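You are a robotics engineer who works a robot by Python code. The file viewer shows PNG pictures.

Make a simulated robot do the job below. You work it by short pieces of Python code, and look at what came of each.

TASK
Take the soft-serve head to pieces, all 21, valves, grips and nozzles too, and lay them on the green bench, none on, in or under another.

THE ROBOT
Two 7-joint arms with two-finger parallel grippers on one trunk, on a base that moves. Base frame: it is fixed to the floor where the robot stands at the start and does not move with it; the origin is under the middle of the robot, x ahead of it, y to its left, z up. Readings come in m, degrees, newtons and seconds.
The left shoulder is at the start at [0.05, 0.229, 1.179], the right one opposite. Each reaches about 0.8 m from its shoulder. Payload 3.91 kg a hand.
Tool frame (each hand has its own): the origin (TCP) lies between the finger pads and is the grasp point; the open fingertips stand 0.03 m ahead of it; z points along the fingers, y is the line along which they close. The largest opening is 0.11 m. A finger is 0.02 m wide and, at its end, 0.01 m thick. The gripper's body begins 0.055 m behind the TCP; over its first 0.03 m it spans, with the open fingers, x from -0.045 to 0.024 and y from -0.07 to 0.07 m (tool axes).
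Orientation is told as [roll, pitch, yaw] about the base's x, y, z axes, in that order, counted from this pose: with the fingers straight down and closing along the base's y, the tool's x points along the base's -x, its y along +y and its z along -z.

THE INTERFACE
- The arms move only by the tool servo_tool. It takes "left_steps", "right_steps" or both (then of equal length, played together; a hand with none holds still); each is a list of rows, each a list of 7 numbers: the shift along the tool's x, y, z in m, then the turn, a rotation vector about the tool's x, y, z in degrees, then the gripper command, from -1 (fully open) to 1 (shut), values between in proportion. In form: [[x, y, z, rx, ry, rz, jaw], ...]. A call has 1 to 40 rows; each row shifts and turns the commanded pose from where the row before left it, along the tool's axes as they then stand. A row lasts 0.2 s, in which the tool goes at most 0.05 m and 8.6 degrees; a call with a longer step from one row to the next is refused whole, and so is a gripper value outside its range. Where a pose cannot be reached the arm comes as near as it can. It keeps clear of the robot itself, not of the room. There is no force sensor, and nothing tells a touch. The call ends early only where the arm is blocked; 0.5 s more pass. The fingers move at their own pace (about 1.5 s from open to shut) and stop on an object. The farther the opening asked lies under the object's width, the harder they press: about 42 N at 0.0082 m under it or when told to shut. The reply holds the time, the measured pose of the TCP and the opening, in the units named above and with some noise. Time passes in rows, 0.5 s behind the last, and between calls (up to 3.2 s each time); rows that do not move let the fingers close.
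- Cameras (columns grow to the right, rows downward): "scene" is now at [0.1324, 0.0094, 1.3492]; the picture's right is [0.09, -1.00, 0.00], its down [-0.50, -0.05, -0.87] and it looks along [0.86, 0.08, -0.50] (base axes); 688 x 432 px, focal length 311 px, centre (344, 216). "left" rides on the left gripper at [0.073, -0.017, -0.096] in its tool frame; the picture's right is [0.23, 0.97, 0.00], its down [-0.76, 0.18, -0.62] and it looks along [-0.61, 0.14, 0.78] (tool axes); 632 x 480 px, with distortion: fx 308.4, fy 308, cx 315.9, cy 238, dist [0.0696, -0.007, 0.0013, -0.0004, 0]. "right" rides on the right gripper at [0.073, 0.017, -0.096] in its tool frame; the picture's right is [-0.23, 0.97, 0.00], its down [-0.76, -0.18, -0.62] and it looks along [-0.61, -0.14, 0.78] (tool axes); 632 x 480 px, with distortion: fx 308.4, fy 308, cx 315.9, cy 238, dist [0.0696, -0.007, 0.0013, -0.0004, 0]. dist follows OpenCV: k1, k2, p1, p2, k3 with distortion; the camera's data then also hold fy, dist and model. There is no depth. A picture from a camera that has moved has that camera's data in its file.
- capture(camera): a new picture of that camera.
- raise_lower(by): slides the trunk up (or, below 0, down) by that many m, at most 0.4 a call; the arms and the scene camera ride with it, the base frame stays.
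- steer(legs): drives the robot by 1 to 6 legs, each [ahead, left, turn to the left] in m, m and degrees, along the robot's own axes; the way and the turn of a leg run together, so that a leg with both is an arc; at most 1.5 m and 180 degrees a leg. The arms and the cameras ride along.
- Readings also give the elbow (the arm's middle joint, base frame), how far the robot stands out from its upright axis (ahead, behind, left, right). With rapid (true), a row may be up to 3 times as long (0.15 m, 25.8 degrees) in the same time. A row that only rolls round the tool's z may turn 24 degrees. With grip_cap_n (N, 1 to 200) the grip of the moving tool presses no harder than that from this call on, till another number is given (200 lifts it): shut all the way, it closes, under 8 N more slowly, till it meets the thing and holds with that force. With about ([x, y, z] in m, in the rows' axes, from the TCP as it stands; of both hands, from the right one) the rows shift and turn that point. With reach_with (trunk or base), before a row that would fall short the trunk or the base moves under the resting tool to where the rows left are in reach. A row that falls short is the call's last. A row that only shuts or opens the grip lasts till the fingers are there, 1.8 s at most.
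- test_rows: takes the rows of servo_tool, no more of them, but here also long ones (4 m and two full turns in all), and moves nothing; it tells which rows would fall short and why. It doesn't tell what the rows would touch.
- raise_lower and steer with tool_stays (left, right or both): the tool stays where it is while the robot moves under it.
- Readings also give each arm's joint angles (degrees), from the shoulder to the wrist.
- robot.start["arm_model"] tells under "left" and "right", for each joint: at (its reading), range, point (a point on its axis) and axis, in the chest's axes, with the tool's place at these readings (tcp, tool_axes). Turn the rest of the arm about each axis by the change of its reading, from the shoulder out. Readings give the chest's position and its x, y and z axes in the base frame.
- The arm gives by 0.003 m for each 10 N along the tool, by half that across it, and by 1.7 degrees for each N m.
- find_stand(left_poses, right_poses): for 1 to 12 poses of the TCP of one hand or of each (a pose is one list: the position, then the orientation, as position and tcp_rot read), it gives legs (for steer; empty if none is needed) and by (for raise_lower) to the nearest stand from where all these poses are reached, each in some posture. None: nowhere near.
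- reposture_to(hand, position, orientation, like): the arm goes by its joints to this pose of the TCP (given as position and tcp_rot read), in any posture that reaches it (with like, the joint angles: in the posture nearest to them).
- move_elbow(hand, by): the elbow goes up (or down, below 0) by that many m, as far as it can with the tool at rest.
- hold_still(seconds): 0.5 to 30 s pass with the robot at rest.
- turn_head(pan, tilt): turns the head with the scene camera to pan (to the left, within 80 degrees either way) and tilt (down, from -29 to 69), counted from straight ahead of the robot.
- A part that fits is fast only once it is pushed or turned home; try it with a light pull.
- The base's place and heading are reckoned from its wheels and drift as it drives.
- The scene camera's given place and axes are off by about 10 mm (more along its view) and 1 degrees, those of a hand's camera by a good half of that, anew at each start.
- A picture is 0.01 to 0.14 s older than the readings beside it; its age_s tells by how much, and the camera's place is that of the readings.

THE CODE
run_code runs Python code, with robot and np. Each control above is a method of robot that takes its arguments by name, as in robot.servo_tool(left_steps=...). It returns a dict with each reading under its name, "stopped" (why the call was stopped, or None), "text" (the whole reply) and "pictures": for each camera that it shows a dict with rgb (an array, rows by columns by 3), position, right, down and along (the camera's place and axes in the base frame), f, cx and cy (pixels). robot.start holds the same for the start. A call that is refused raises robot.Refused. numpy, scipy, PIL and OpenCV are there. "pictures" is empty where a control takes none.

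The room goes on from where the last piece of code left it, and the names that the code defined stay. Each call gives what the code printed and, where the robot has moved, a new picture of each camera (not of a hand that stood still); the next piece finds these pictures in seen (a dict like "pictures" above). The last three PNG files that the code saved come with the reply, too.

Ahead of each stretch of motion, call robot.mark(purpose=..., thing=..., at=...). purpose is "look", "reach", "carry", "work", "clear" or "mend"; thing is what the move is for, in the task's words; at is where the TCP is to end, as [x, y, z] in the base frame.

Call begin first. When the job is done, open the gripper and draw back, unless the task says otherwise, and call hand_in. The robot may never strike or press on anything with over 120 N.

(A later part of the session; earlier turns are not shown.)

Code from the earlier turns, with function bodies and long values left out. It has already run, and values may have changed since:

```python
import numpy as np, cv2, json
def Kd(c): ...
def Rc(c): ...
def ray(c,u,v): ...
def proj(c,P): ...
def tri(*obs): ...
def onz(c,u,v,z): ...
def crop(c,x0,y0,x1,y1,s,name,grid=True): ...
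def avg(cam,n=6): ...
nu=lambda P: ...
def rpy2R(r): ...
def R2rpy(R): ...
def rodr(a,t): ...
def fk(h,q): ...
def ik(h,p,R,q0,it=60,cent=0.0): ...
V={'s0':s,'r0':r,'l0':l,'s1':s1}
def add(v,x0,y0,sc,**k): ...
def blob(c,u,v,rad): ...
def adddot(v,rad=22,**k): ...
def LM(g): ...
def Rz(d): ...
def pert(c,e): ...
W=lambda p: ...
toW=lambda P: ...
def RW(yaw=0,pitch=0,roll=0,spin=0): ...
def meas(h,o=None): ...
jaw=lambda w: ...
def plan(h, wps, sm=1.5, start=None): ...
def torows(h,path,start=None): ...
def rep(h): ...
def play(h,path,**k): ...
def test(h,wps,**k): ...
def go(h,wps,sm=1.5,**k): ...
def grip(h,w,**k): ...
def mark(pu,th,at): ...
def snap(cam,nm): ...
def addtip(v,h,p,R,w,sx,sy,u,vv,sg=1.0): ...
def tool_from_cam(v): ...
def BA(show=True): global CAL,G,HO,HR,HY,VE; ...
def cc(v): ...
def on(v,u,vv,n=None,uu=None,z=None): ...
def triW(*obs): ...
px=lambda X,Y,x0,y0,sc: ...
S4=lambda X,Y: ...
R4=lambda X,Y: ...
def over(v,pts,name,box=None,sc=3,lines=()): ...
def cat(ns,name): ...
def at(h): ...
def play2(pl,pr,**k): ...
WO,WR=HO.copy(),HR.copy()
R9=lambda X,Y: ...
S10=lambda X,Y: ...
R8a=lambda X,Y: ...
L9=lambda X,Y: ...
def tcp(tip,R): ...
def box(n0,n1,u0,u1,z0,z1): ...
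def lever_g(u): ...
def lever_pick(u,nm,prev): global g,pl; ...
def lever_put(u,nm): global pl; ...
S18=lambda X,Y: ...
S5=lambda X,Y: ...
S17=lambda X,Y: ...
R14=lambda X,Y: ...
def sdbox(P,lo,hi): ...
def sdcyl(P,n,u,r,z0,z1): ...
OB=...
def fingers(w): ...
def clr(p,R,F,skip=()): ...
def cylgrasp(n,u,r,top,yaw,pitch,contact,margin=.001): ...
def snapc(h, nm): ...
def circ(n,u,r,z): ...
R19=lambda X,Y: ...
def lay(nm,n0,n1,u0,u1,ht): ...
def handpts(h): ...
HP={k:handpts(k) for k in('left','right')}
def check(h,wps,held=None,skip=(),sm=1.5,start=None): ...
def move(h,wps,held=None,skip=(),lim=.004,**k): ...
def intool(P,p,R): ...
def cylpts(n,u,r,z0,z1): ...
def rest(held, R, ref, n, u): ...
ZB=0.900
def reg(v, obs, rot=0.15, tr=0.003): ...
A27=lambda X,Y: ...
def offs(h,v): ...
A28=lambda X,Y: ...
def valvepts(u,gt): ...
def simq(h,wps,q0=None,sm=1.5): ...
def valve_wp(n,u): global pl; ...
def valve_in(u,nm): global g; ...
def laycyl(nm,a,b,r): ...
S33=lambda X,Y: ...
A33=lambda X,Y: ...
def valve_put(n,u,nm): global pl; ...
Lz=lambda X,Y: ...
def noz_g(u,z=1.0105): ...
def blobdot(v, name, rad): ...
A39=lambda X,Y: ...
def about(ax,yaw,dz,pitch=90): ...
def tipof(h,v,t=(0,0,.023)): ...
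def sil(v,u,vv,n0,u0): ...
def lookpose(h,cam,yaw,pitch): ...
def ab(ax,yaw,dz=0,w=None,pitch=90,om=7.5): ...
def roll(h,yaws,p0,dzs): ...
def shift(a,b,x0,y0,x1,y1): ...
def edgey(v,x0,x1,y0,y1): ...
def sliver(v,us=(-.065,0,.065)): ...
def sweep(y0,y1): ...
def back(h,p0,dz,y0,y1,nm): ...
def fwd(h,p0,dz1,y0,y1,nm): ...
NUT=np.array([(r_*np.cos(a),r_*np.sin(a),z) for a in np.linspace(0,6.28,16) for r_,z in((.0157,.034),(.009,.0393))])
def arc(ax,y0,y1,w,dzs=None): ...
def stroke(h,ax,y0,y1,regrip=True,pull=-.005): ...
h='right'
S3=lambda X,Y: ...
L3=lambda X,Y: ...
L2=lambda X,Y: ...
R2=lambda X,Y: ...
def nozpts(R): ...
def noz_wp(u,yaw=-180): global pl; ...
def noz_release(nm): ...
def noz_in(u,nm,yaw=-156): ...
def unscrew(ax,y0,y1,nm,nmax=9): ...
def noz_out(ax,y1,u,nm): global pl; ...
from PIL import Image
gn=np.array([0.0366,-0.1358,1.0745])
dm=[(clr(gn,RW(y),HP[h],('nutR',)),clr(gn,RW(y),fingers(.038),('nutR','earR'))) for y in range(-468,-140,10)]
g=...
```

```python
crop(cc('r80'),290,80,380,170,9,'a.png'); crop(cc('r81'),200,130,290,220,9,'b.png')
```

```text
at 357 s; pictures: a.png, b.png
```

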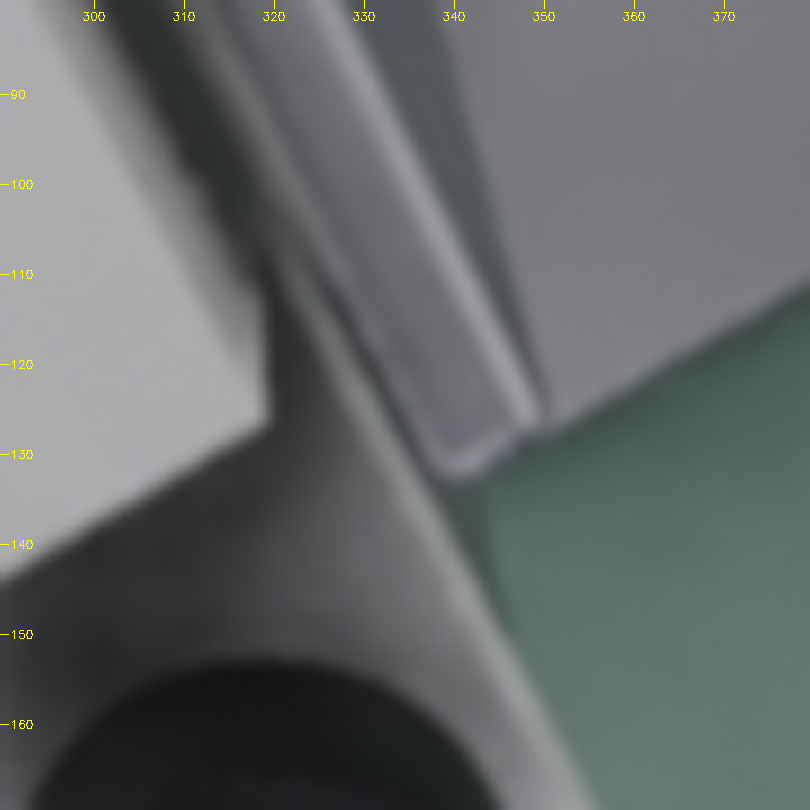

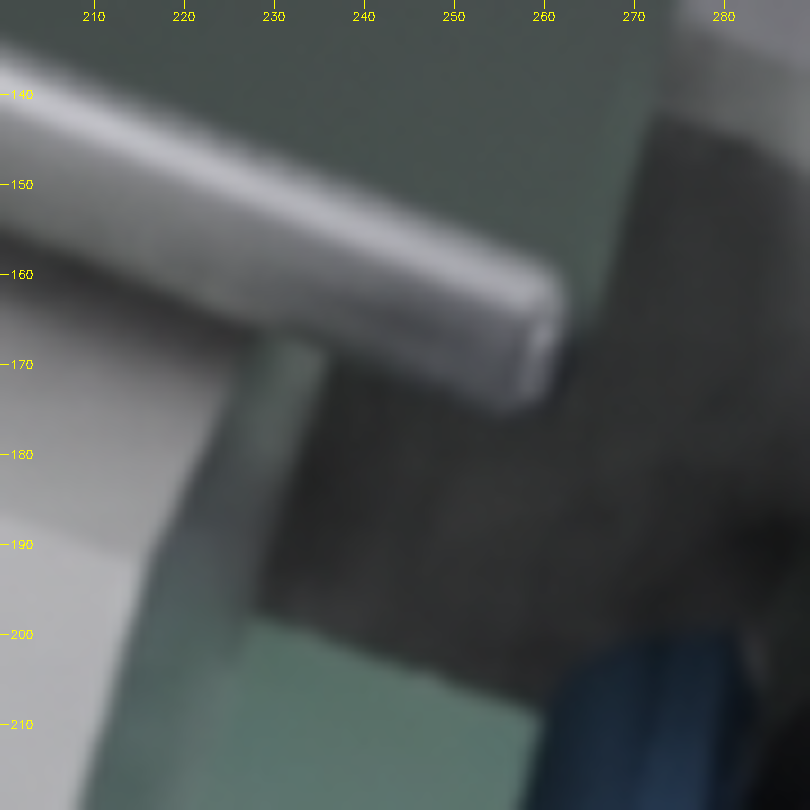

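```python
print(triW(('r80',339,133),('r81',258,176)))
print(triW(('r80',350.5,127),('r81',263,160)))
print(triW(('r80',320,126.5),('r81',216,191)))
for z in(1.06,1.07,1.08,1.09):print(z,on('r80',339,133,z=z),on('r81',258,176,z=z))
```

```text
(array([ 0.0618, -0.1061,  1.0846]), [array([-0.2,  1.9]), array([-1.2, -2. ])])
(array([ 0.0664, -0.1062,  1.0837]), [array([-0.1,  0.8]), array([-0.5, -0.8])])
(array([ 0.0586, -0.0973,  1.0952]), [array([-0.1,  1.3]), array([-0.9, -1.3])])
1.06 [ 0.0596 -0.1138  1.06  ] [ 0.0479 -0.1072  1.06  ]
1.07 [ 0.0606 -0.1104  1.07  ] [ 0.0533 -0.1069  1.07  ]
1.08 [ 0.0617 -0.107   1.08  ] [ 0.0588 -0.1067  1.08  ]
1.09 [ 0.0627 -0.1036  1.09  ] [ 0.0643 -0.1064  1.09  ]
at 357 s; pictures: none, as the robot has not moved
```

```python
OB['wall']=lambda P:sdbox(P,[0.059,-.106,.9],[0.066,.106,1.086])
gn=np.array([0.0355,-0.135,1.0745])
for k in (1,2,3):
    back(h,gn,0.0012*k,-144,-470,'right nut')
    fwd(h,gn,0.0012*k+(0.0015 if k<3 else 0.005),-470,-144,'right nut')
```

```text
right t 361.5 at [ 0.0341 -0.1357  1.0743] err mm [-1.4 -0.7 -1.4] rot [-0.1  0.  -0.1] w 0.0382 q [90.7, 20.9, -86.5, 68.5, 89.2, -93.8, 157.7] chest z 1.2392 
right t 362.0 at [ 0.0344 -0.1359  1.0743] err mm [-1.1 -0.9 -1.4] rot [-0.1 -0.1 -0.1] w 0.0293 q [90.7, 20.9, -86.5, 68.5, 89.1, -93.7, 157.7] chest z 1.2392 
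right t 365.6 at [ 0.0341 -0.1356  1.0751] err mm [-1.4 -0.6 -2.1] rot [-0.1  0.1  0.2] w 0.0293 q [90.5, 21.0, -86.4, 68.8, 89.1, -93.7, -168.3] chest z 1.2429 
right t 370.2 at [ 0.034  -0.1359  1.0746] err mm [-1.5 -0.9 -2.3] rot [-0.1  0.1 -0.2] w 0.0381 q [92.1, 21.0, -87.8, 68.3, 90.7, -93.6, 157.7] chest z 1.2351 
right t 370.7 at [ 0.0343 -0.1363  1.0758] err mm [-1.2 -1.3 -1.1] rot [ 0.   0.  -0.2] w 0.0295 q [92.2, 21.0, -87.7, 68.3, 90.8, -93.6, 157.7] chest z 1.2352 
right t 374.3 at [ 0.0341 -0.1362  1.0767] err mm [-1.4 -1.2 -1.7] rot [-0.1  0.2  0.3] w 0.0295 q [91.5, 21.0, -87.1, 68.5, 90.2, -93.8, -168.7] chest z 1.2395 
right t 378.8 at [ 0.0337 -0.1368  1.0775] err mm [-1.8 -1.8 -0.6] rot [ 0.2 -0.2 -0.3] w 0.0382 q [90.6, 21.2, -85.9, 68.8, 88.9, -94.0, 158.0] chest z 1.2414 
right t 379.6 at [ 0.0338 -0.1368  1.0776] err mm [-1.7 -1.8 -0.5] rot [ 0.2 -0.2 -0.3] w 0.0297 q [90.6, 21.2, -85.9, 68.7, 88.9, -94.0, 157.9] chest z 1.2414 
right t 383.2 at [ 0.0329 -0.135   1.0784] err mm [-2.6  0.  -4.7] rot [-0.1  0.2  0.2] w 0.0297 q [90.9, 20.9, -85.6, 68.6, 89.1, -94.9, -168.4] chest z 1.2377
at 383 s; pictures: scene, right
```

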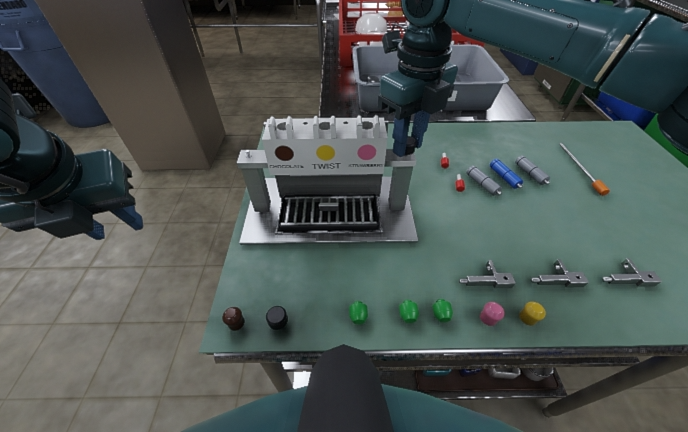

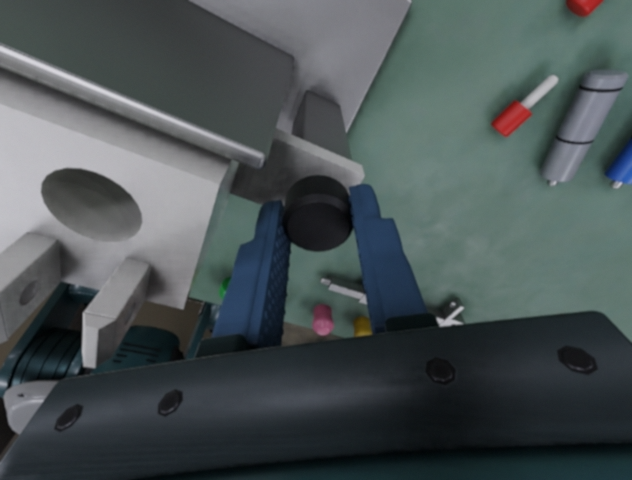

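```python
back(h,gn,0.0048,-144,-470,'right nut')
fwd(h,gn,0.0048+0.006,-470,-144,'right nut')
```

```text
right t 387.8 at [ 0.0334 -0.1366  1.0782] err mm [-2.1 -1.6 -1.1] rot [-0.1  0.1 -0.2] w 0.0377 q [90.6, 20.8, -85.3, 68.2, 88.8, -94.8, 157.7] chest z 1.239 
right t 388.4 at [ 0.0336 -0.1367  1.0782] err mm [-1.9 -1.7 -1.1] rot [ 0.   0.1 -0.3] w 0.0296 q [90.6, 20.8, -85.3, 68.2, 88.8, -94.8, 157.7] chest z 1.239 
right t 392.0 at [ 0.035  -0.137   1.0841] err mm [-0.5 -2.  -1.2] rot [-0.  -0.1  0.1] w 0.0296 q [91.9, 21.0, -86.2, 68.5, 89.8, -94.8, -168.6] chest z 1.2382
at 392 s; pictures: scene, right
```

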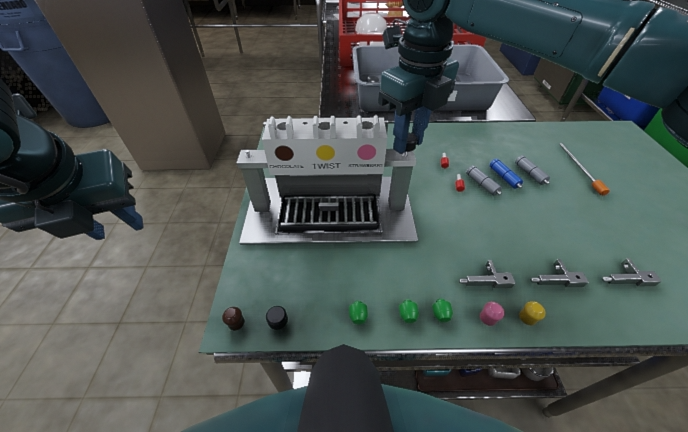

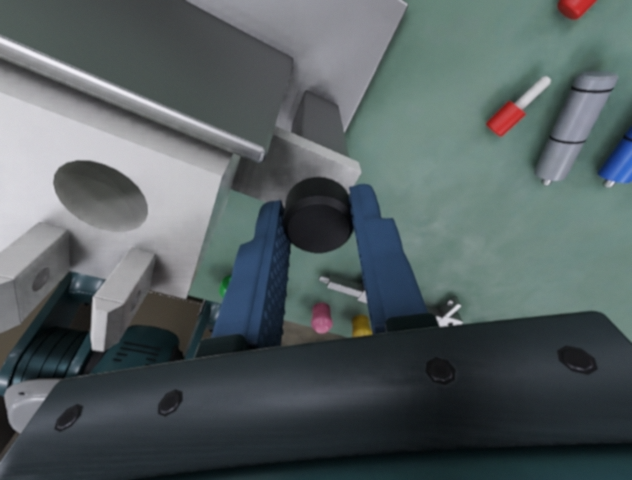

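```python
del OB['nutR']
OB['studR']=lambda P:sdbox(P,[0.031,-.139,1.03],[0.040,-.131,1.049])
dst=np.array([-0.2,-0.378,ZB+0.0388])
p0=at(h)
wp=[(p0+[0,0,0.018],None,None,0.008),(p0+[-0.01,-0.025,0.045],RW(-150),None,0.025),(dst+[0.02,0.02,0.11],RW(-185),None),(dst+[0,0,0.03],RW(-190),None,0.035),(dst,RW(-190),None,0.012)]
print(simq(h,wp)[::3]);check(h,wp,NUT,skip=('studR','earR'));print(test(h,wp)['text'][:100])
```

```text
[[  92.       20.      -86.       67.       90.      -95.     -169.        0.0642]
 [  95.       23.      -85.       69.       92.      -98.     -166.        0.0025]
 [  93.       42.      -84.       94.       93.      -98.     -147.        0.0189]
 [  90.       64.      -85.      115.       92.      -94.     -134.        0.0178]
 [  83.       82.      -89.      125.       86.      -86.     -130.        0.0069]
 [  76.       84.      -95.      124.       78.      -75.     -128.        0.0007]]
clearance {'hand': (0.0226, 'lugR', 0), 'fing': (0.0184, 'body', 1), 'held': (0.022, 'wall', 1)} of 18
18 rows: every row is in reach
every row is in reach
at 392 s; pictures: scene
```

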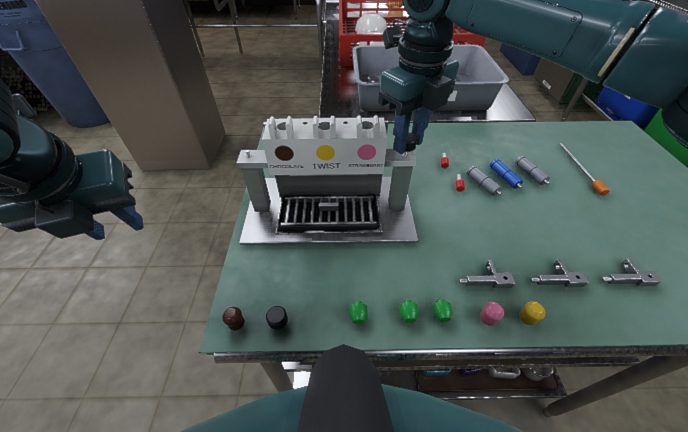

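```python
mark('carry','right nut',dst)
go(h,wp)
snapc('right','r82')
```

```text
right t 396.1 at [-0.2019 -0.3797  0.9381] err mm [-1.9 -1.7 -0.7] rot [ 0.2 -0.1 -0.2] w 0.0296 q [71.2, 83.2, -93.7, 123.0, 75.7, -72.5, -127.8] chest z 1.2399
at 396 s; pictures: scene, right
```

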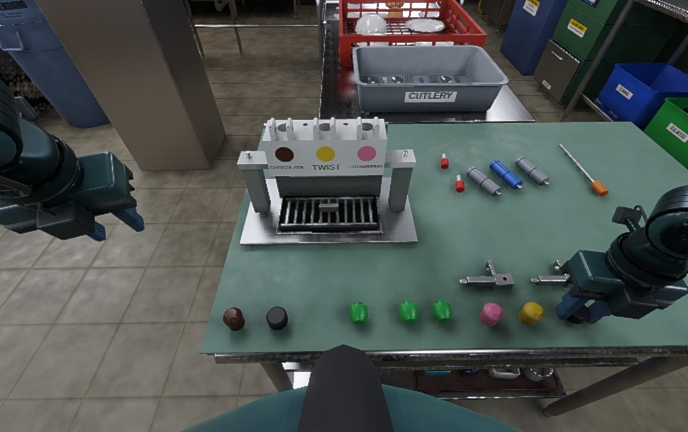

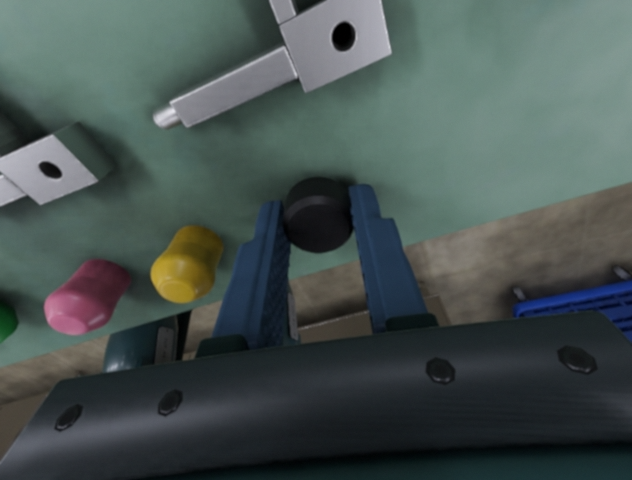

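```python
low=[(k,toW(v['position']).round(3)) for k,v in V.items() if toW(v['position'])[2]<1.04]
for k,p in low:print(k,p)
```

```text
rT [-0.719 -0.139 -0.095]
lT [-0.714 -0.171 -0.095]
r7 [-0.274 -0.233  1.03 ]
r16 [-0.123 -0.365  0.981]
r22 [ 0.032 -0.224  0.939]
r23 [ 0.033 -0.223  0.937]
r31 [ 0.044 -0.507  1.035]
r32 [ 0.044 -0.507  1.035]
r35 [ 0.036 -0.445  1.032]
r38 [ 0.021 -0.399  1.033]
l44 [-0.147  0.235  0.975]
l49 [-0.149  0.237  0.976]
r65 [-0.124 -0.196  1.033]
r68 [-0.125 -0.13   1.033]
r71 [-0.125 -0.066  1.032]
r82 [-0.131 -0.409  1.032]
at 396 s; pictures: none, as the robot has not moved
```

```python
ims=[V[k]['rgb'] for k in('r71','r68','l49','r16')]
Image.fromarray(np.vstack([np.hstack(ims[:2]),np.hstack(ims[2:])])).save('a.png')
```

```text
at 396 s; pictures: a.png
```

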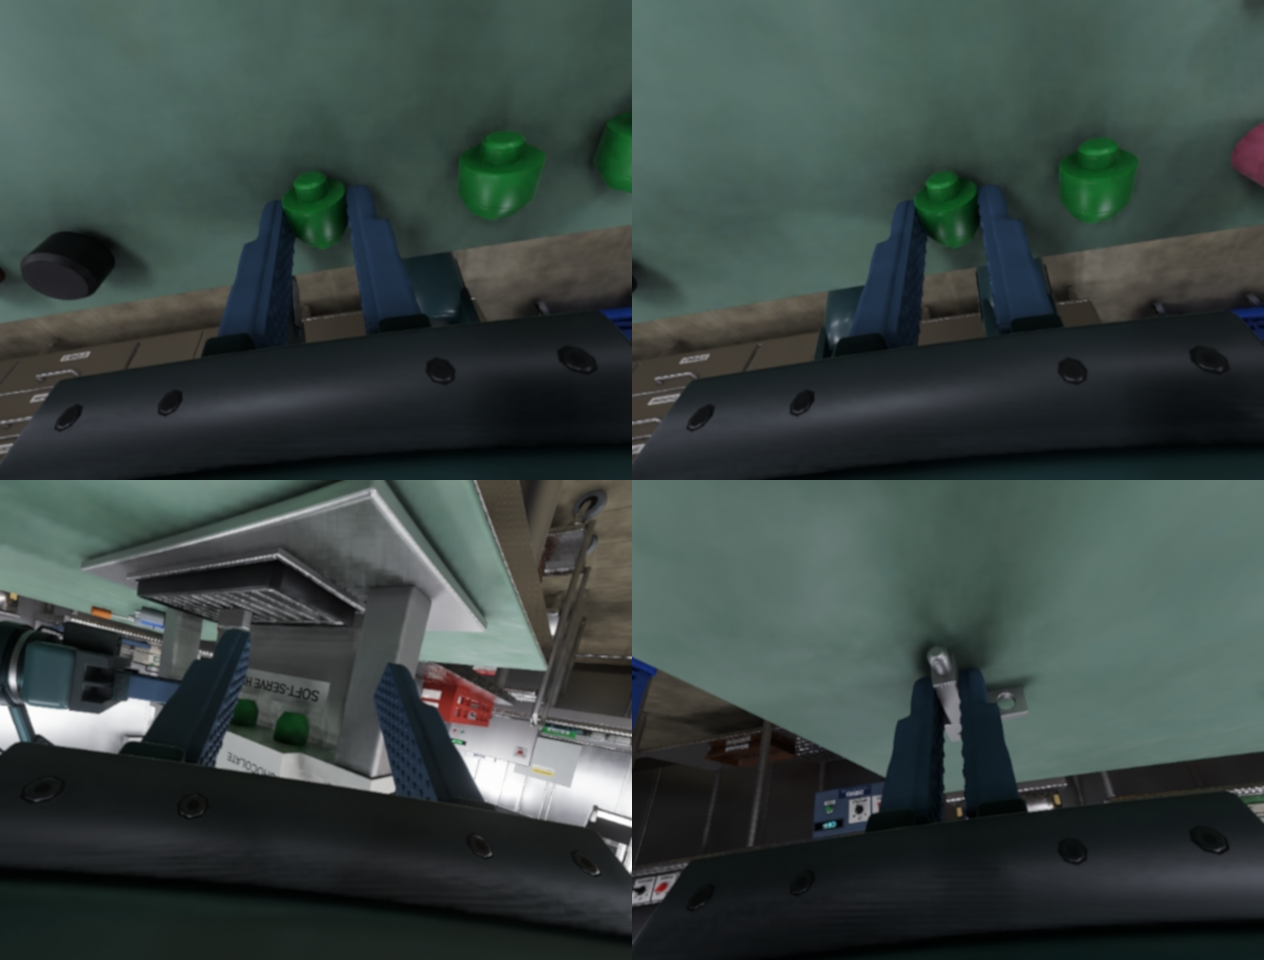

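```python
a=V['l49']['rgb'][::-1,::-1]
Image.fromarray(np.ascontiguousarray(a[150:480,180:560])).resize((380*3,330*3),Image.BICUBIC).save('a.png')
```

```text
at 396 s; pictures: a.png
```

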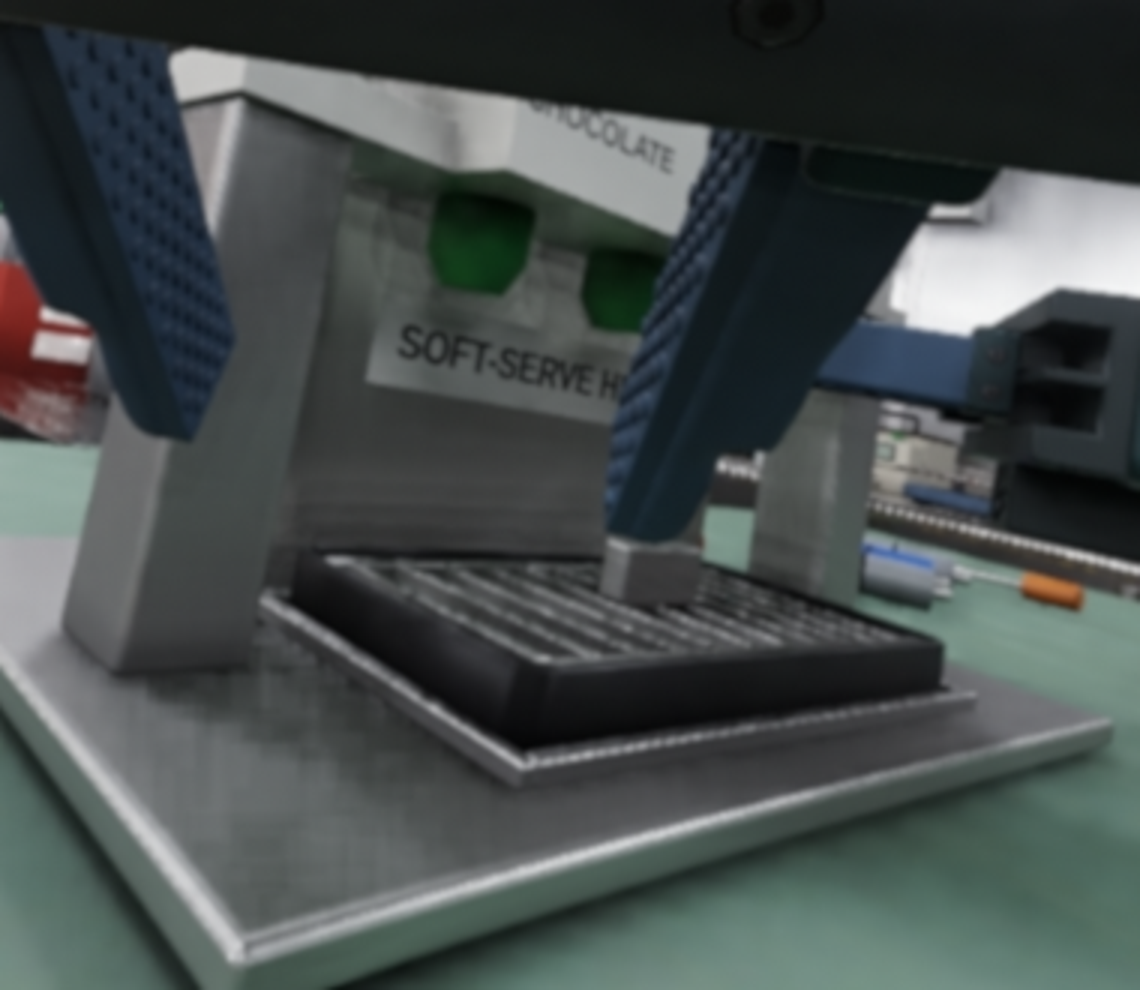

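```python
mark('clear','right nut',dst+[0,0,0.04])
grip(h,0.044)
lay('nutR',-0.217,-0.184,-0.396,-0.362,0.025)
gb=np.array([0.0115,0.0,1.1270])
wp=[(dst+[0,0,0.035],None,None,0.02),(np.array([-0.13,-0.24,1.12]),RW(-184),0.046),(gb+[-0.02,-0.05,0.055],RW(-180),None),(gb+[0,0,0.035],RW(-180),None,0.02)]
print(simq(h,wp)[::3])
mark('reach','head body',gb)
move(h,wp,skip=('_nutR',))
snapc('right','r83');snap('scene','s83')
Ls=[[[0,s*.009,1.0947],[0,s*.016,1.0947],[0.02,s*.016,1.0947],[0.02,s*.009,1.0947],[0,s*.009,1.0947]] for s in(1,-1)]+[[[0,-.095,1.0947],[0.057,-.095,1.0947],[0.057,.095,1.0947],[0,.095,1.0947],[0,-.095,1.0947]],circ(0.0355,0,.013,1.0947)]
over('r83',[[0.01,0.0125,1.12],[0.01,-0.0125,1.12]],'a.png',box=(120,20,520,320),sc=3,lines=Ls)
```

```text
right t 396.6 at [-0.2019 -0.3798  0.9379] err mm [-1.9 -1.8 -0.9] rot [ 0.2 -0.1 -0.2] w 0.0436 q [71.2, 83.2, -93.7, 123.0, 75.6, -72.5, -127.8] chest z 1.2399 
[[  72.       83.      -93.      124.       77.      -74.     -128.        0.0005]
 [  80.       77.      -86.      126.       85.      -86.     -123.        0.0106]
 [  90.       59.      -80.      119.       95.      -99.     -114.        0.0209]
 [  95.       36.      -79.      101.       97.     -103.     -112.        0.0195]
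 [  99.       14.      -80.       72.       95.     -104.     -119.        0.0316]
 [  99.        1.      -82.       55.       93.     -102.     -124.        0.0098]]
clearance {'hand': (0.0658, '_gy', 0), 'fing': (0.0135, 'lugC', 16), 'held': (9,)} of 17
17 rows: every row is in reach
right t 400.4 at [ 0.0096 -0.0007  1.1592] err mm [-1.9 -0.7 -2.8] rot [-0.  -0.1 -0. ] w 0.0458 q [99.8, 0.2, -83.9, 54.5, 94.4, -100.5, -124.7] chest z 1.2379
at 400 s; pictures: scene, right, a.png
```

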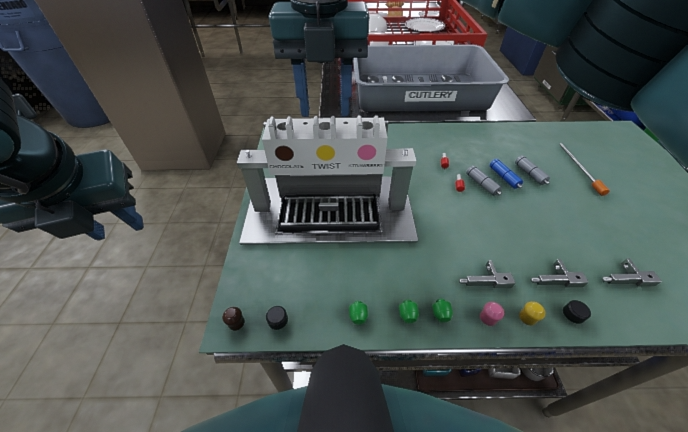

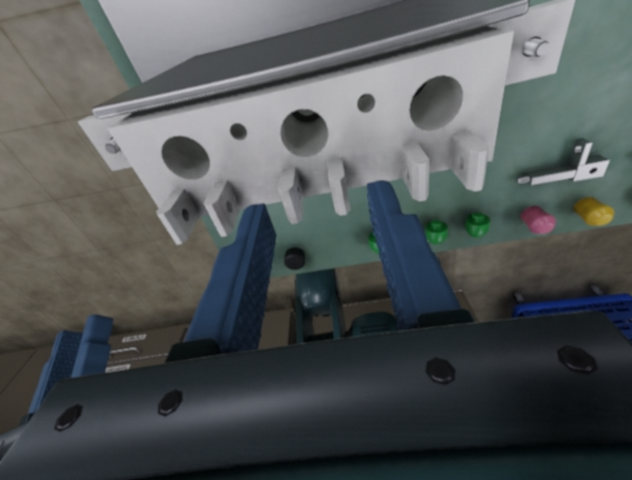

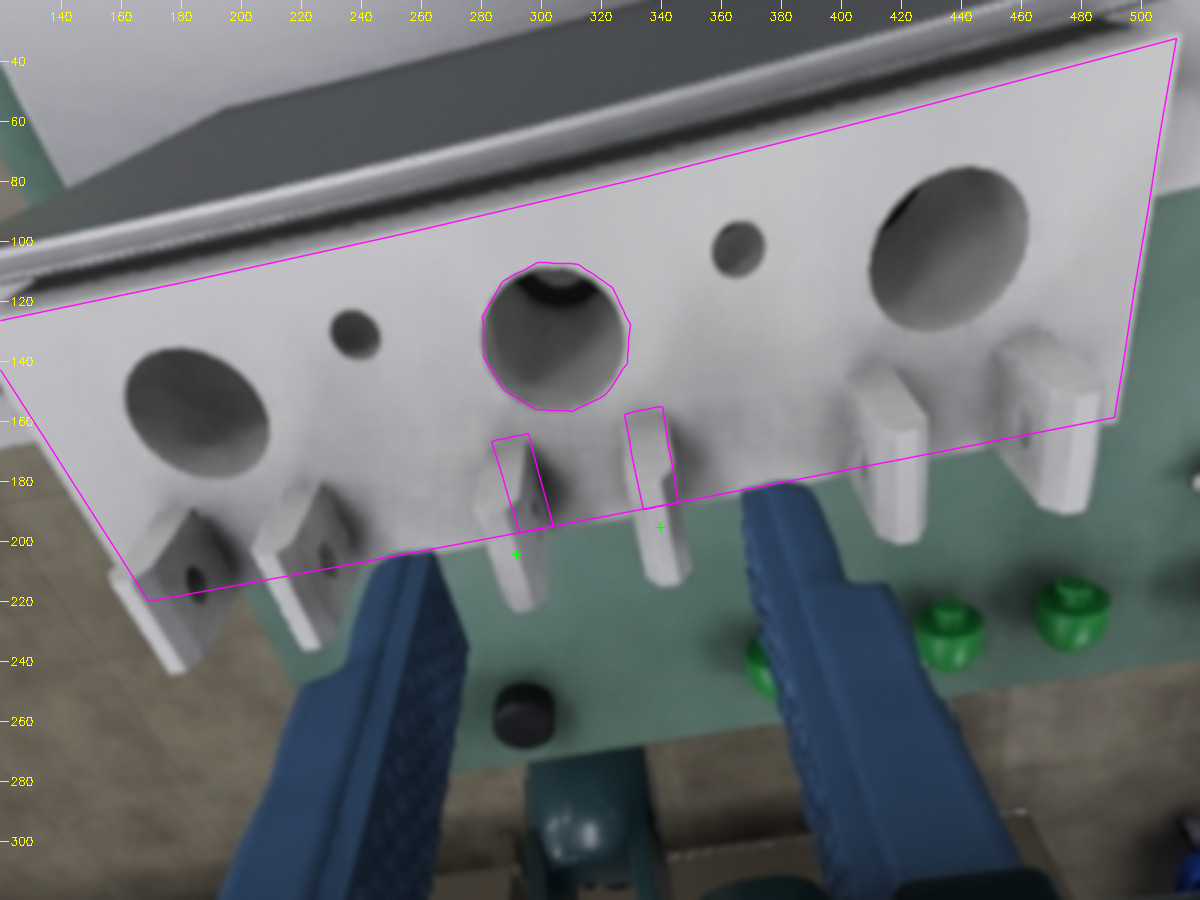

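```python
gb=np.array([0.0128,0.0004,1.1280])
go(h,[(gb,RW(-180),None,0.012)])
grip(h,0)
snapc('right','r84')
mark('carry','head body',gb+[0,0,0.036])
go(h,[(gb+[0,0,0.012],None,None,0.004)])
snapc('right','r85');snap('scene','s85')
crop(cc('s85'),220,70,440,250,5,'a.png')
```

```text
right t 401.7 at [ 0.0134 -0.0009  1.1267] err mm [ 0.6 -1.3 -1.3] rot [-0.  -0.2 -0. ] w 0.0458 q [96.4, 1.0, -84.8, 56.5, 92.3, -97.8, -123.9] chest z 1.2379 
right t 402.5 at [ 0.0115 -0.001   1.1273] err mm [-1.3 -1.4 -0.7] rot [ 0.  0. -0.] w 0.0338 q [96.4, 0.9, -84.8, 56.5, 92.3, -97.7, -123.9] chest z 1.2379 
right t 403.9 at [ 0.0117 -0.0008  1.1368] err mm [-1.1 -1.2 -3.2] rot [ 0.   0.1 -0. ] w 0.0338 q [97.6, 0.7, -85.3, 55.8, 93.7, -98.1, -124.1] chest z 1.2396
at 404 s; pictures: scene, right, a.png
```

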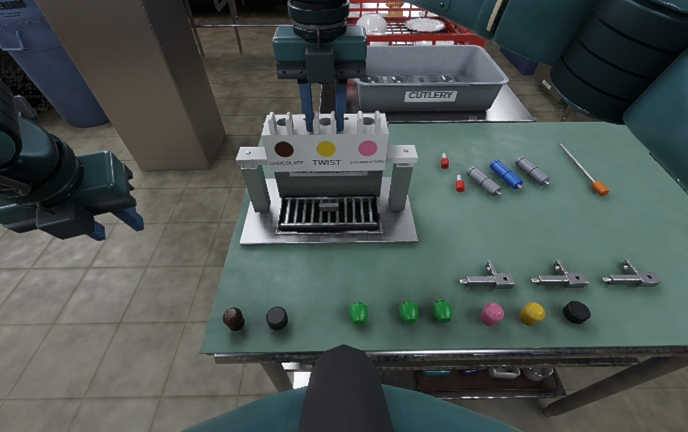

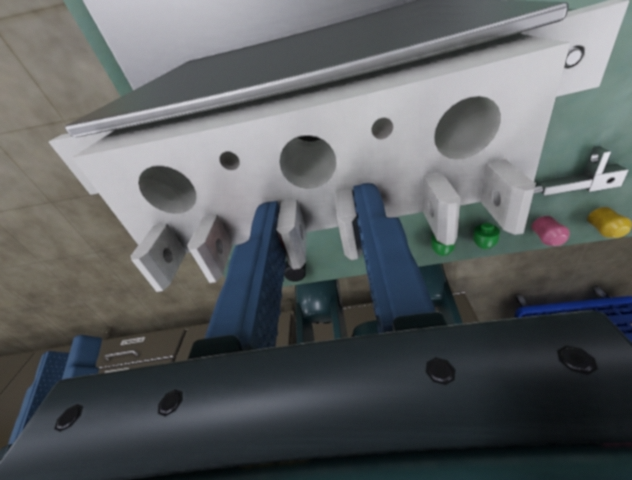

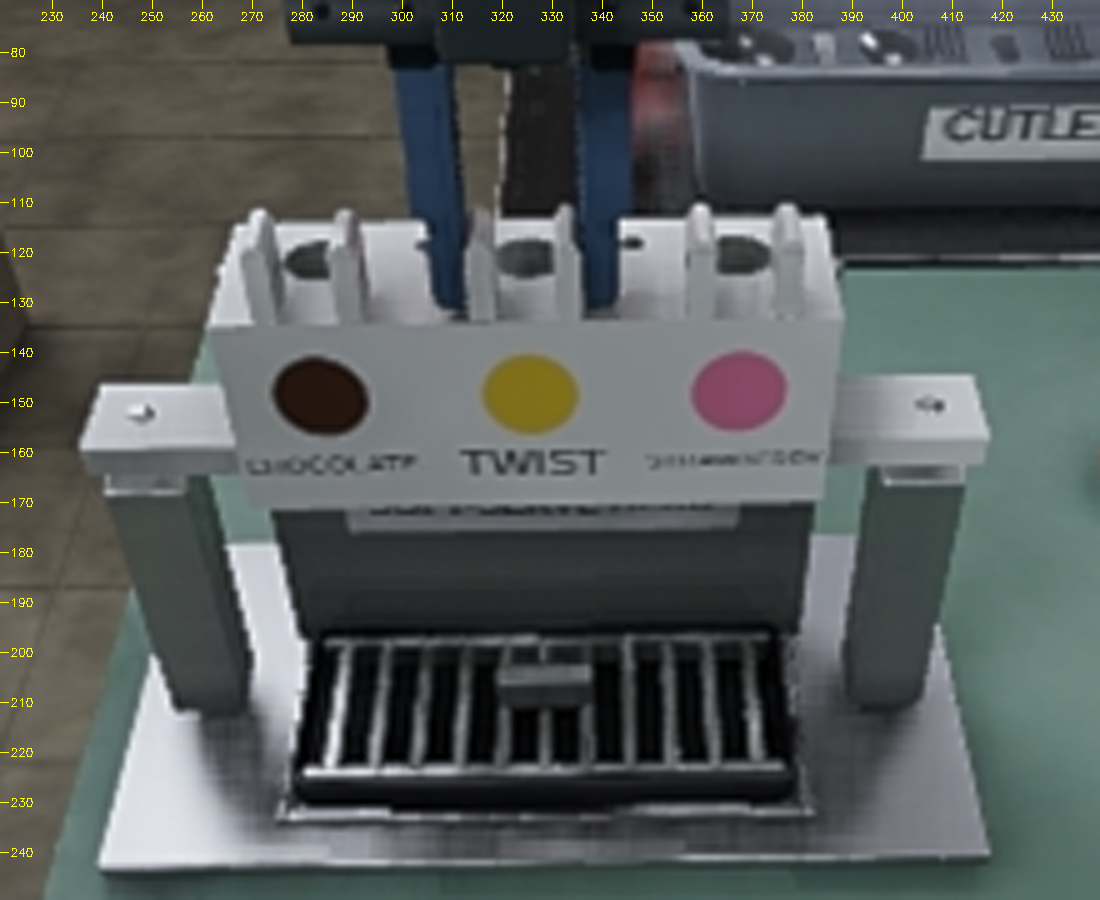

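```python
a=cv2.addWeighted(V['r84']['rgb'],.5,V['r85']['rgb'],.5,0);Image.fromarray(a[:300]).resize((1264,600)).save('a.png')
def boxpts(lo,hi,st=.008):
    ax=[np.linspace(l,h_,max(2,int((h_-l)/st)+1)) for l,h_ in zip(lo,hi)];G=np.array(np.meshgrid(*ax)).reshape(3,-1).T
    return G[((G==lo)|(G==hi)).any(1)]
M=WR.T@RW(-180)
BODY=(np.vstack([boxpts([0,-.095,1.0245],[.057,.095,1.0947]),boxpts([.018,-.153,1.0245],[.054,.153,1.0365])])-gb)@M
for k in('body','lugR','lugC','lugL','earR','earL'):OB.pop(k,None)
db=np.array([-0.037,-0.378,ZB+0.1035])
wp=[(gb+[0,0,0.038],None,None,0.008),(gb+[-0.04,-0.03,0.048],None,None,0.015),(np.array([-0.05,-0.2,1.17]),None,None,0.03),(db+[0,0.01,0.12],None,None,0.03),(db+[0,0,0.03],None,None,0.025),(db+[0,0,0.001],None,None,0.008)]
print(simq(h,wp)[::4]);check(h,wp,BODY,skip=('studL','studR','postR','postL','wall'));print(test(h,wp)['text'][:100])
for p,R,w in plan(h,wp)[::2]:print(toW(p).round(3),clr(toW(p),R,BODY,('bench',)))
```

```text
[[  98.        0.      -85.       55.       94.      -99.     -125.        0.0829]
 [ 101.        3.      -84.       59.       96.     -101.     -122.        0.0042]
 [ 100.       18.      -82.       80.       98.     -103.     -117.        0.0082]
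 [  99.       38.      -81.       93.       98.     -104.     -124.        0.0056]
 [  96.       53.      -82.       93.       94.     -103.     -139.        0.0052]
 [  89.       60.      -85.       90.       90.      -95.     -149.        0.0031]
 [  83.       60.      -87.       90.       87.      -87.     -150.        0.0782]]
clearance {'hand': (0.145, '_lev1', 26), 'fing': (0.0813, '_lev1', 26), 'held': (0.0532, '_lev0', 26)} of 27
27 rows: every row is in reach
every row is in reach
[0.013 0.    1.143] (np.float64(-0.002105263157894749), 'studR')
[0.013 0.    1.158] (np.float64(0.00199999999999996), 'wall')
[ 0.001 -0.008  1.169] (np.float64(0.013683217814753498), 'wall')
[-0.022 -0.027  1.175] (np.float64(0.02501053837425394), 'studR')
[-0.034 -0.077  1.174] (np.float64(0.029823807970596573), 'studR')
[-0.041 -0.136  1.172] (np.float64(0.03446831253966012), 'studR')
[-0.049 -0.195  1.169] (np.float64(0.03906764665819306), 'studR')
[-0.046 -0.253  1.155] (np.float64(0.035511992233899836), 'postR')
[-0.041 -0.311  1.139] (np.float64(0.024350558525677413), 'postR')
[-0.037 -0.363  1.12 ] (np.float64(0.06226978746998906), 'postR')
[-0.037 -0.374  1.074] (np.float64(0.07267625994011864), 'postR')
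[-0.037 -0.378  1.031] (np.float64(0.054533275003619305), '_lev0')
[-0.037 -0.378  1.014] (np.float64(0.05319999999999995), '_lev0')
[-0.037 -0.378  1.004] (np.float64(0.05319999999999995), '_lev0')
at 404 s; pictures: scene, a.png
```

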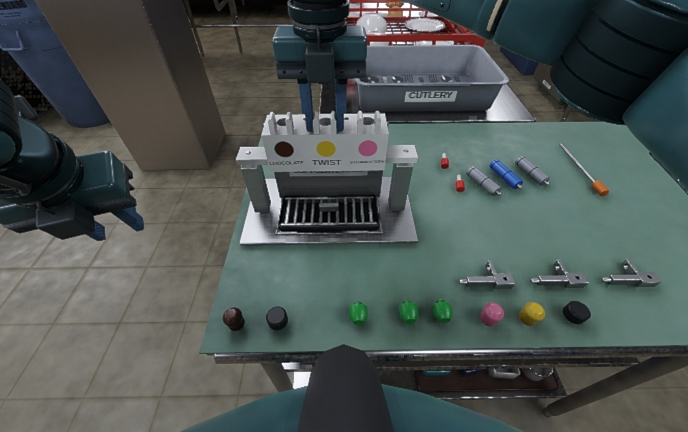

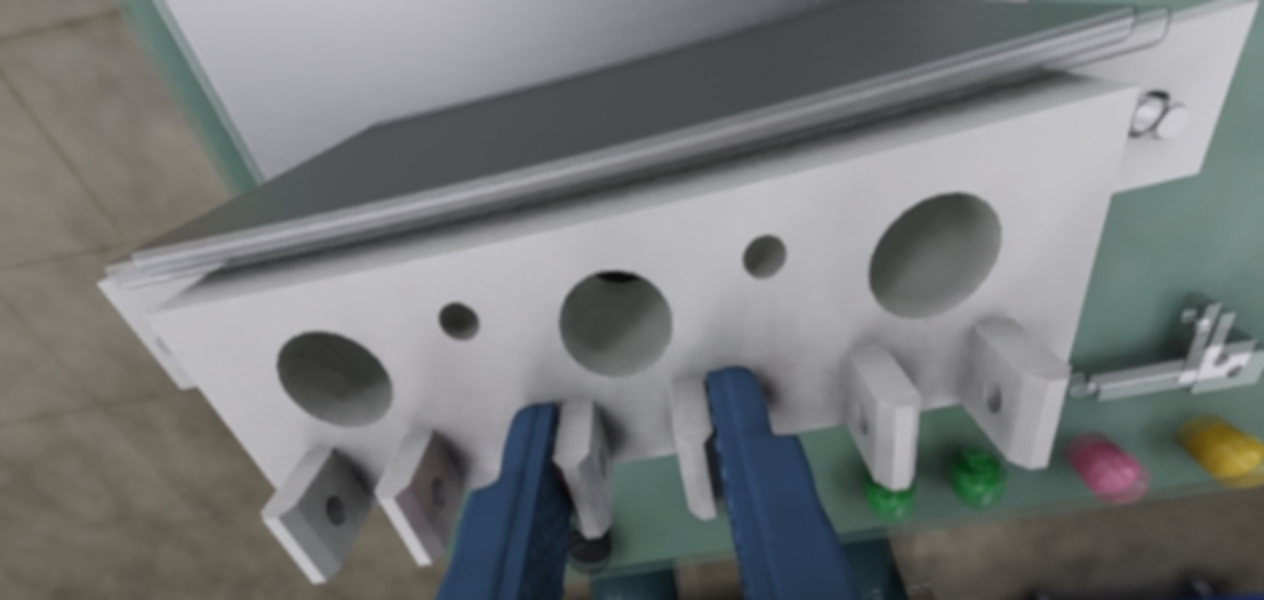

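```python
mark('carry','head body',db)
go(h,wp[:-1])
snapc('right','r86');snap('scene','s86')
crop(cc('s86'),220,100,660,300,3,'a.png')
```

```text
right t 409.9 at [-0.039  -0.3789  1.0325] err mm [-2.  -0.9 -1. ] rot [ 0.   0.1 -0. ] w 0.0338 q [86.2, 60.5, -87.1, 90.5, 88.1, -89.6, -150.0] chest z 1.2365
at 410 s; pictures: scene, right, a.png
```

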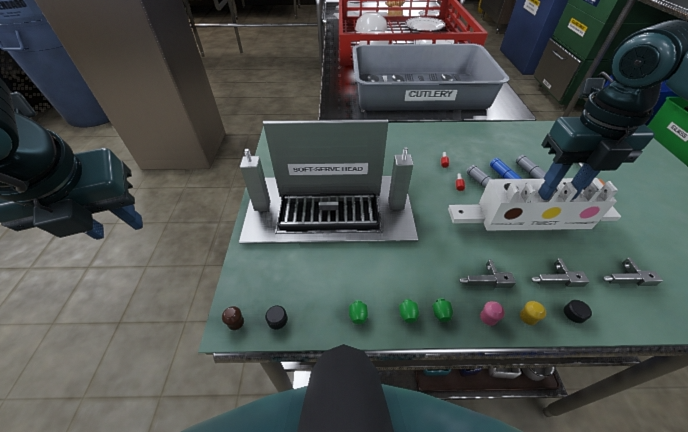

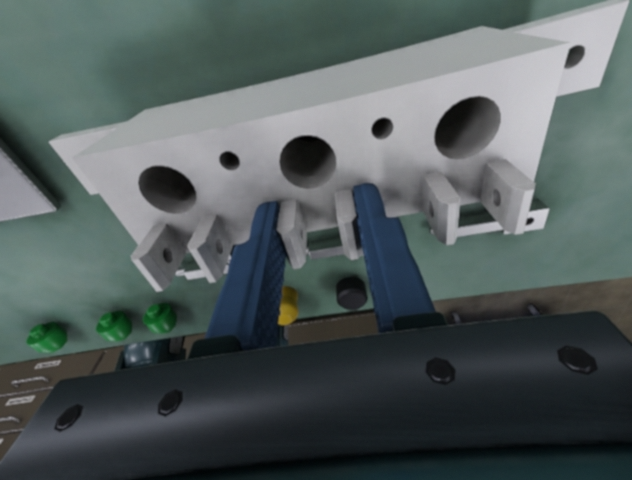

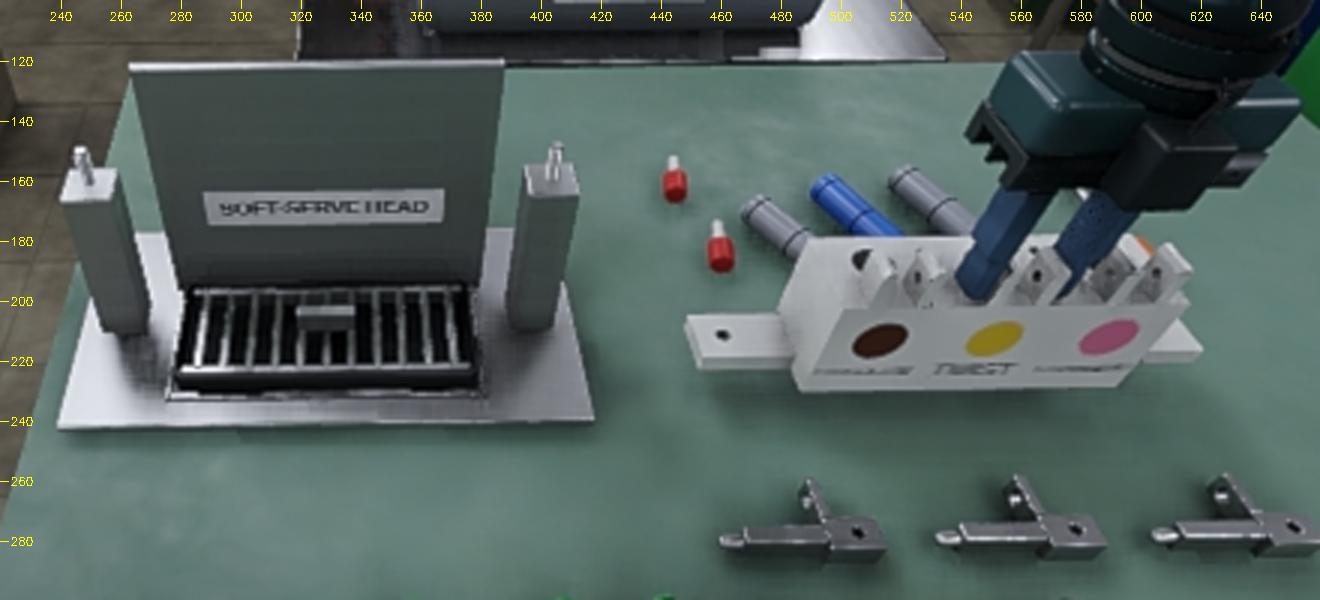

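```python
go(h,wp[-1:])
snapc('right','r87')
print(np.abs(V['r87']['rgb'][100:200,150:450].astype(int)-V['r86']['rgb'][100:200,150:450]).mean())
OB['_body']=lambda P:np.minimum(sdbox(P,[-0.052,-.475,.89],[0.008,-.283,.972]),np.minimum(sdbox(P,[-0.052,-.465,.89],[-0.028,-.293,.997]),sdbox(P,[-.034,-.533,.89],[.005,-.224,.913])))
for pit in(30,35,40,45):
    R=RW(-180,pit);d=WR.T@R[:,2];tip=np.array([0.017,0,0.9275+.0095*np.sin(np.radians(pit))]);p=tip-.03*d
    print(pit,p.round(4),clr(p,R,HP[h],()),clr(p+[0,0,.03],R,HP[h],()),clr(p,R,fingers(.05),('tray',)))
over('s86',[],'a.png',box=(265,180,395,245),sc=9,lines=[[[.006,-.018,.942],[.016,-.018,.942],[.016,.018,.942],[.006,.018,.942],[.006,-.018,.942]],[[.006,-.018,.925],[.006,.018,.925]],[[-.031,-.095,.925],[.055,-.095,.925],[.055,.095,.925],[-.031,.095,.925],[-.031,-.095,.925]]])
```

```text
right t 411.4 at [-0.038  -0.3789  1.0036] err mm [-1.  -0.9 -0.9] rot [ 0.   0.1 -0. ] w 0.0338 q [83.0, 60.2, -87.8, 90.0, 86.5, -86.1, -150.2] chest z 1.2365 
7.6821222222222225
30 [ 0.002  -0.      0.9582] (np.float64(0.018243618160093258), 'wall') (np.float64(0.028354232018448833), 'wall') (np.float64(0.019499999999999962), 'plate')
35 [-0.0002 -0.      0.9575] (np.float64(0.032133567039248676), 'wall') (np.float64(0.03936048491791701), 'wall') (np.float64(0.019499999999999962), 'plate')
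40 [-0.0023 -0.      0.9566] (np.float64(0.044876820311868224), 'wall') (np.float64(0.050747433529138575), 'wall') (np.float64(0.019499999999999962), 'plate')
45 [-0.0042 -0.      0.9554] (np.float64(0.050709314991485566), 'tray') (np.float64(0.062206852672954296), 'wall') (np.float64(0.019499999999999962), 'plate')
at 411 s; pictures: scene, right, a.png
```

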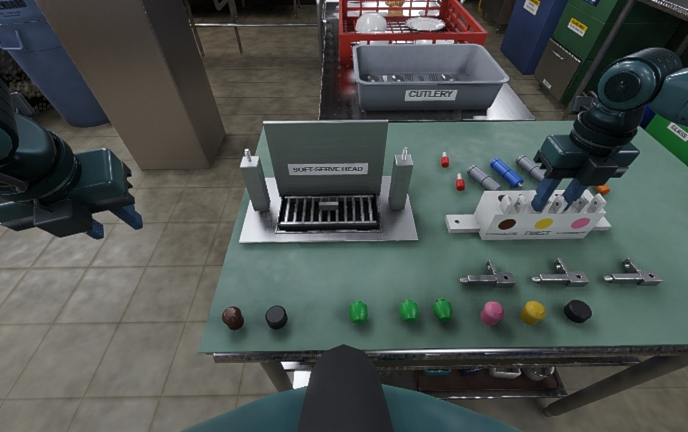

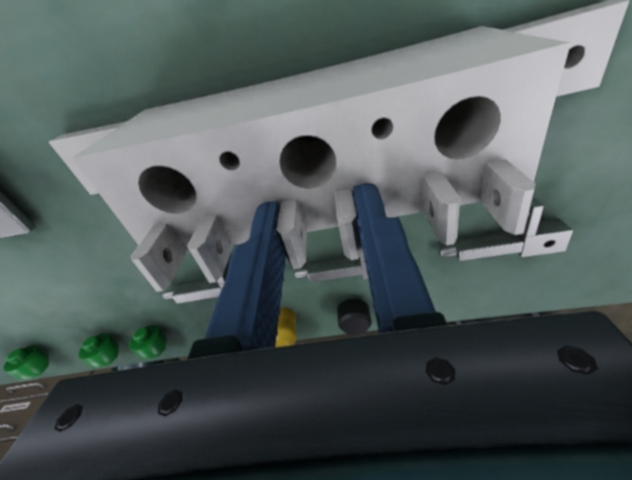

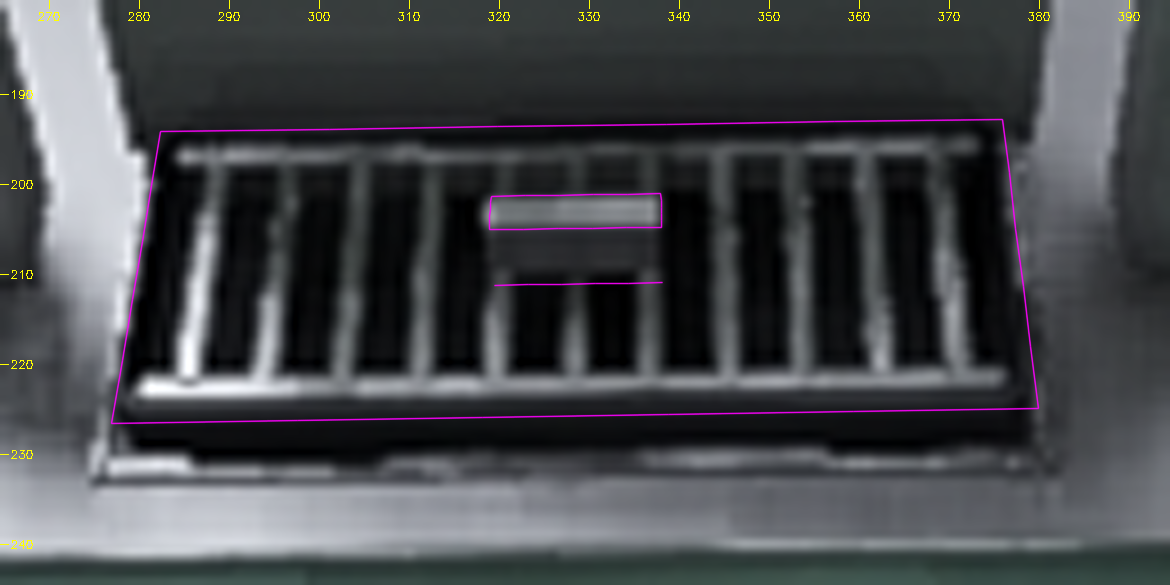

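```python
mark('clear','head body',db+[0,0,0.04])
grip(h,0.048)
Rg=RW(-180,35);dg=WR.T@Rg[:,2];gg=np.array([0.017,0,0.9335])-.03*dg
wp=[(db+[0,0,0.04],None,None,0.018),(np.array([-0.075,-0.28,1.085]),RW(-180,12),0.052),(np.array([-0.09,-0.08,1.06]),RW(-180,30),None),(gg+[-0.02,0,0.035],Rg,None,0.03)]
print(simq(h,wp)[::3])
mark('reach','grate',gg)
move(h,wp,skip=('_body',))
snapc('right','r88');snap('scene','s88')
TAB=[[[.006,-.018,.942],[.016,-.018,.942],[.016,.018,.942],[.006,.018,.942],[.006,-.018,.942]],[[.006,-.018,.925],[.006,.018,.925]],[[-.031,-.095,.925],[.055,-.095,.925],[.055,.095,.925],[-.031,.095,.925],[-.031,-.095,.925]]]
over('r88',[],'a.png',box=(100,40,540,300),sc=3,lines=TAB)
```

```text
right t 412.8 at [-0.0389 -0.3802  1.0044] err mm [-1.9 -2.2 -0.1] rot [ 0.   0.1 -0. ] w 0.0476 q [82.9, 60.2, -87.8, 89.7, 86.5, -86.0, -150.3] chest z 1.2359 
[[  84.       60.      -88.       90.       87.      -87.     -150.        0.0691]
 [  88.       61.      -85.       99.       87.      -90.     -142.        0.0114]
 [  90.       55.      -85.      118.       78.      -87.     -117.        0.0197]
 [  88.       35.      -89.      121.       62.      -89.      -94.        0.0177]
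 [  85.       20.      -94.      109.       51.      -87.      -89.        0.0042]
 [  82.       12.      -96.       96.       46.      -81.      -90.        0.1644]]
clearance {'hand': (0.0593, 'wall', 15), 'fing': (0.0195, 'tray', 15), 'held': (9,)} of 16
16 rows: every row is in reach
right t 416.4 at [-0.0198 -0.0002  0.9928] err mm [ 0.4 -0.2 -0.3] rot [ 0.   0.1 -0. ] w 0.0528 q [80.7, 11.9, -96.2, 95.6, 44.8, -81.4, -90.0] chest z 1.2406
at 416 s; pictures: scene, right, a.png
```

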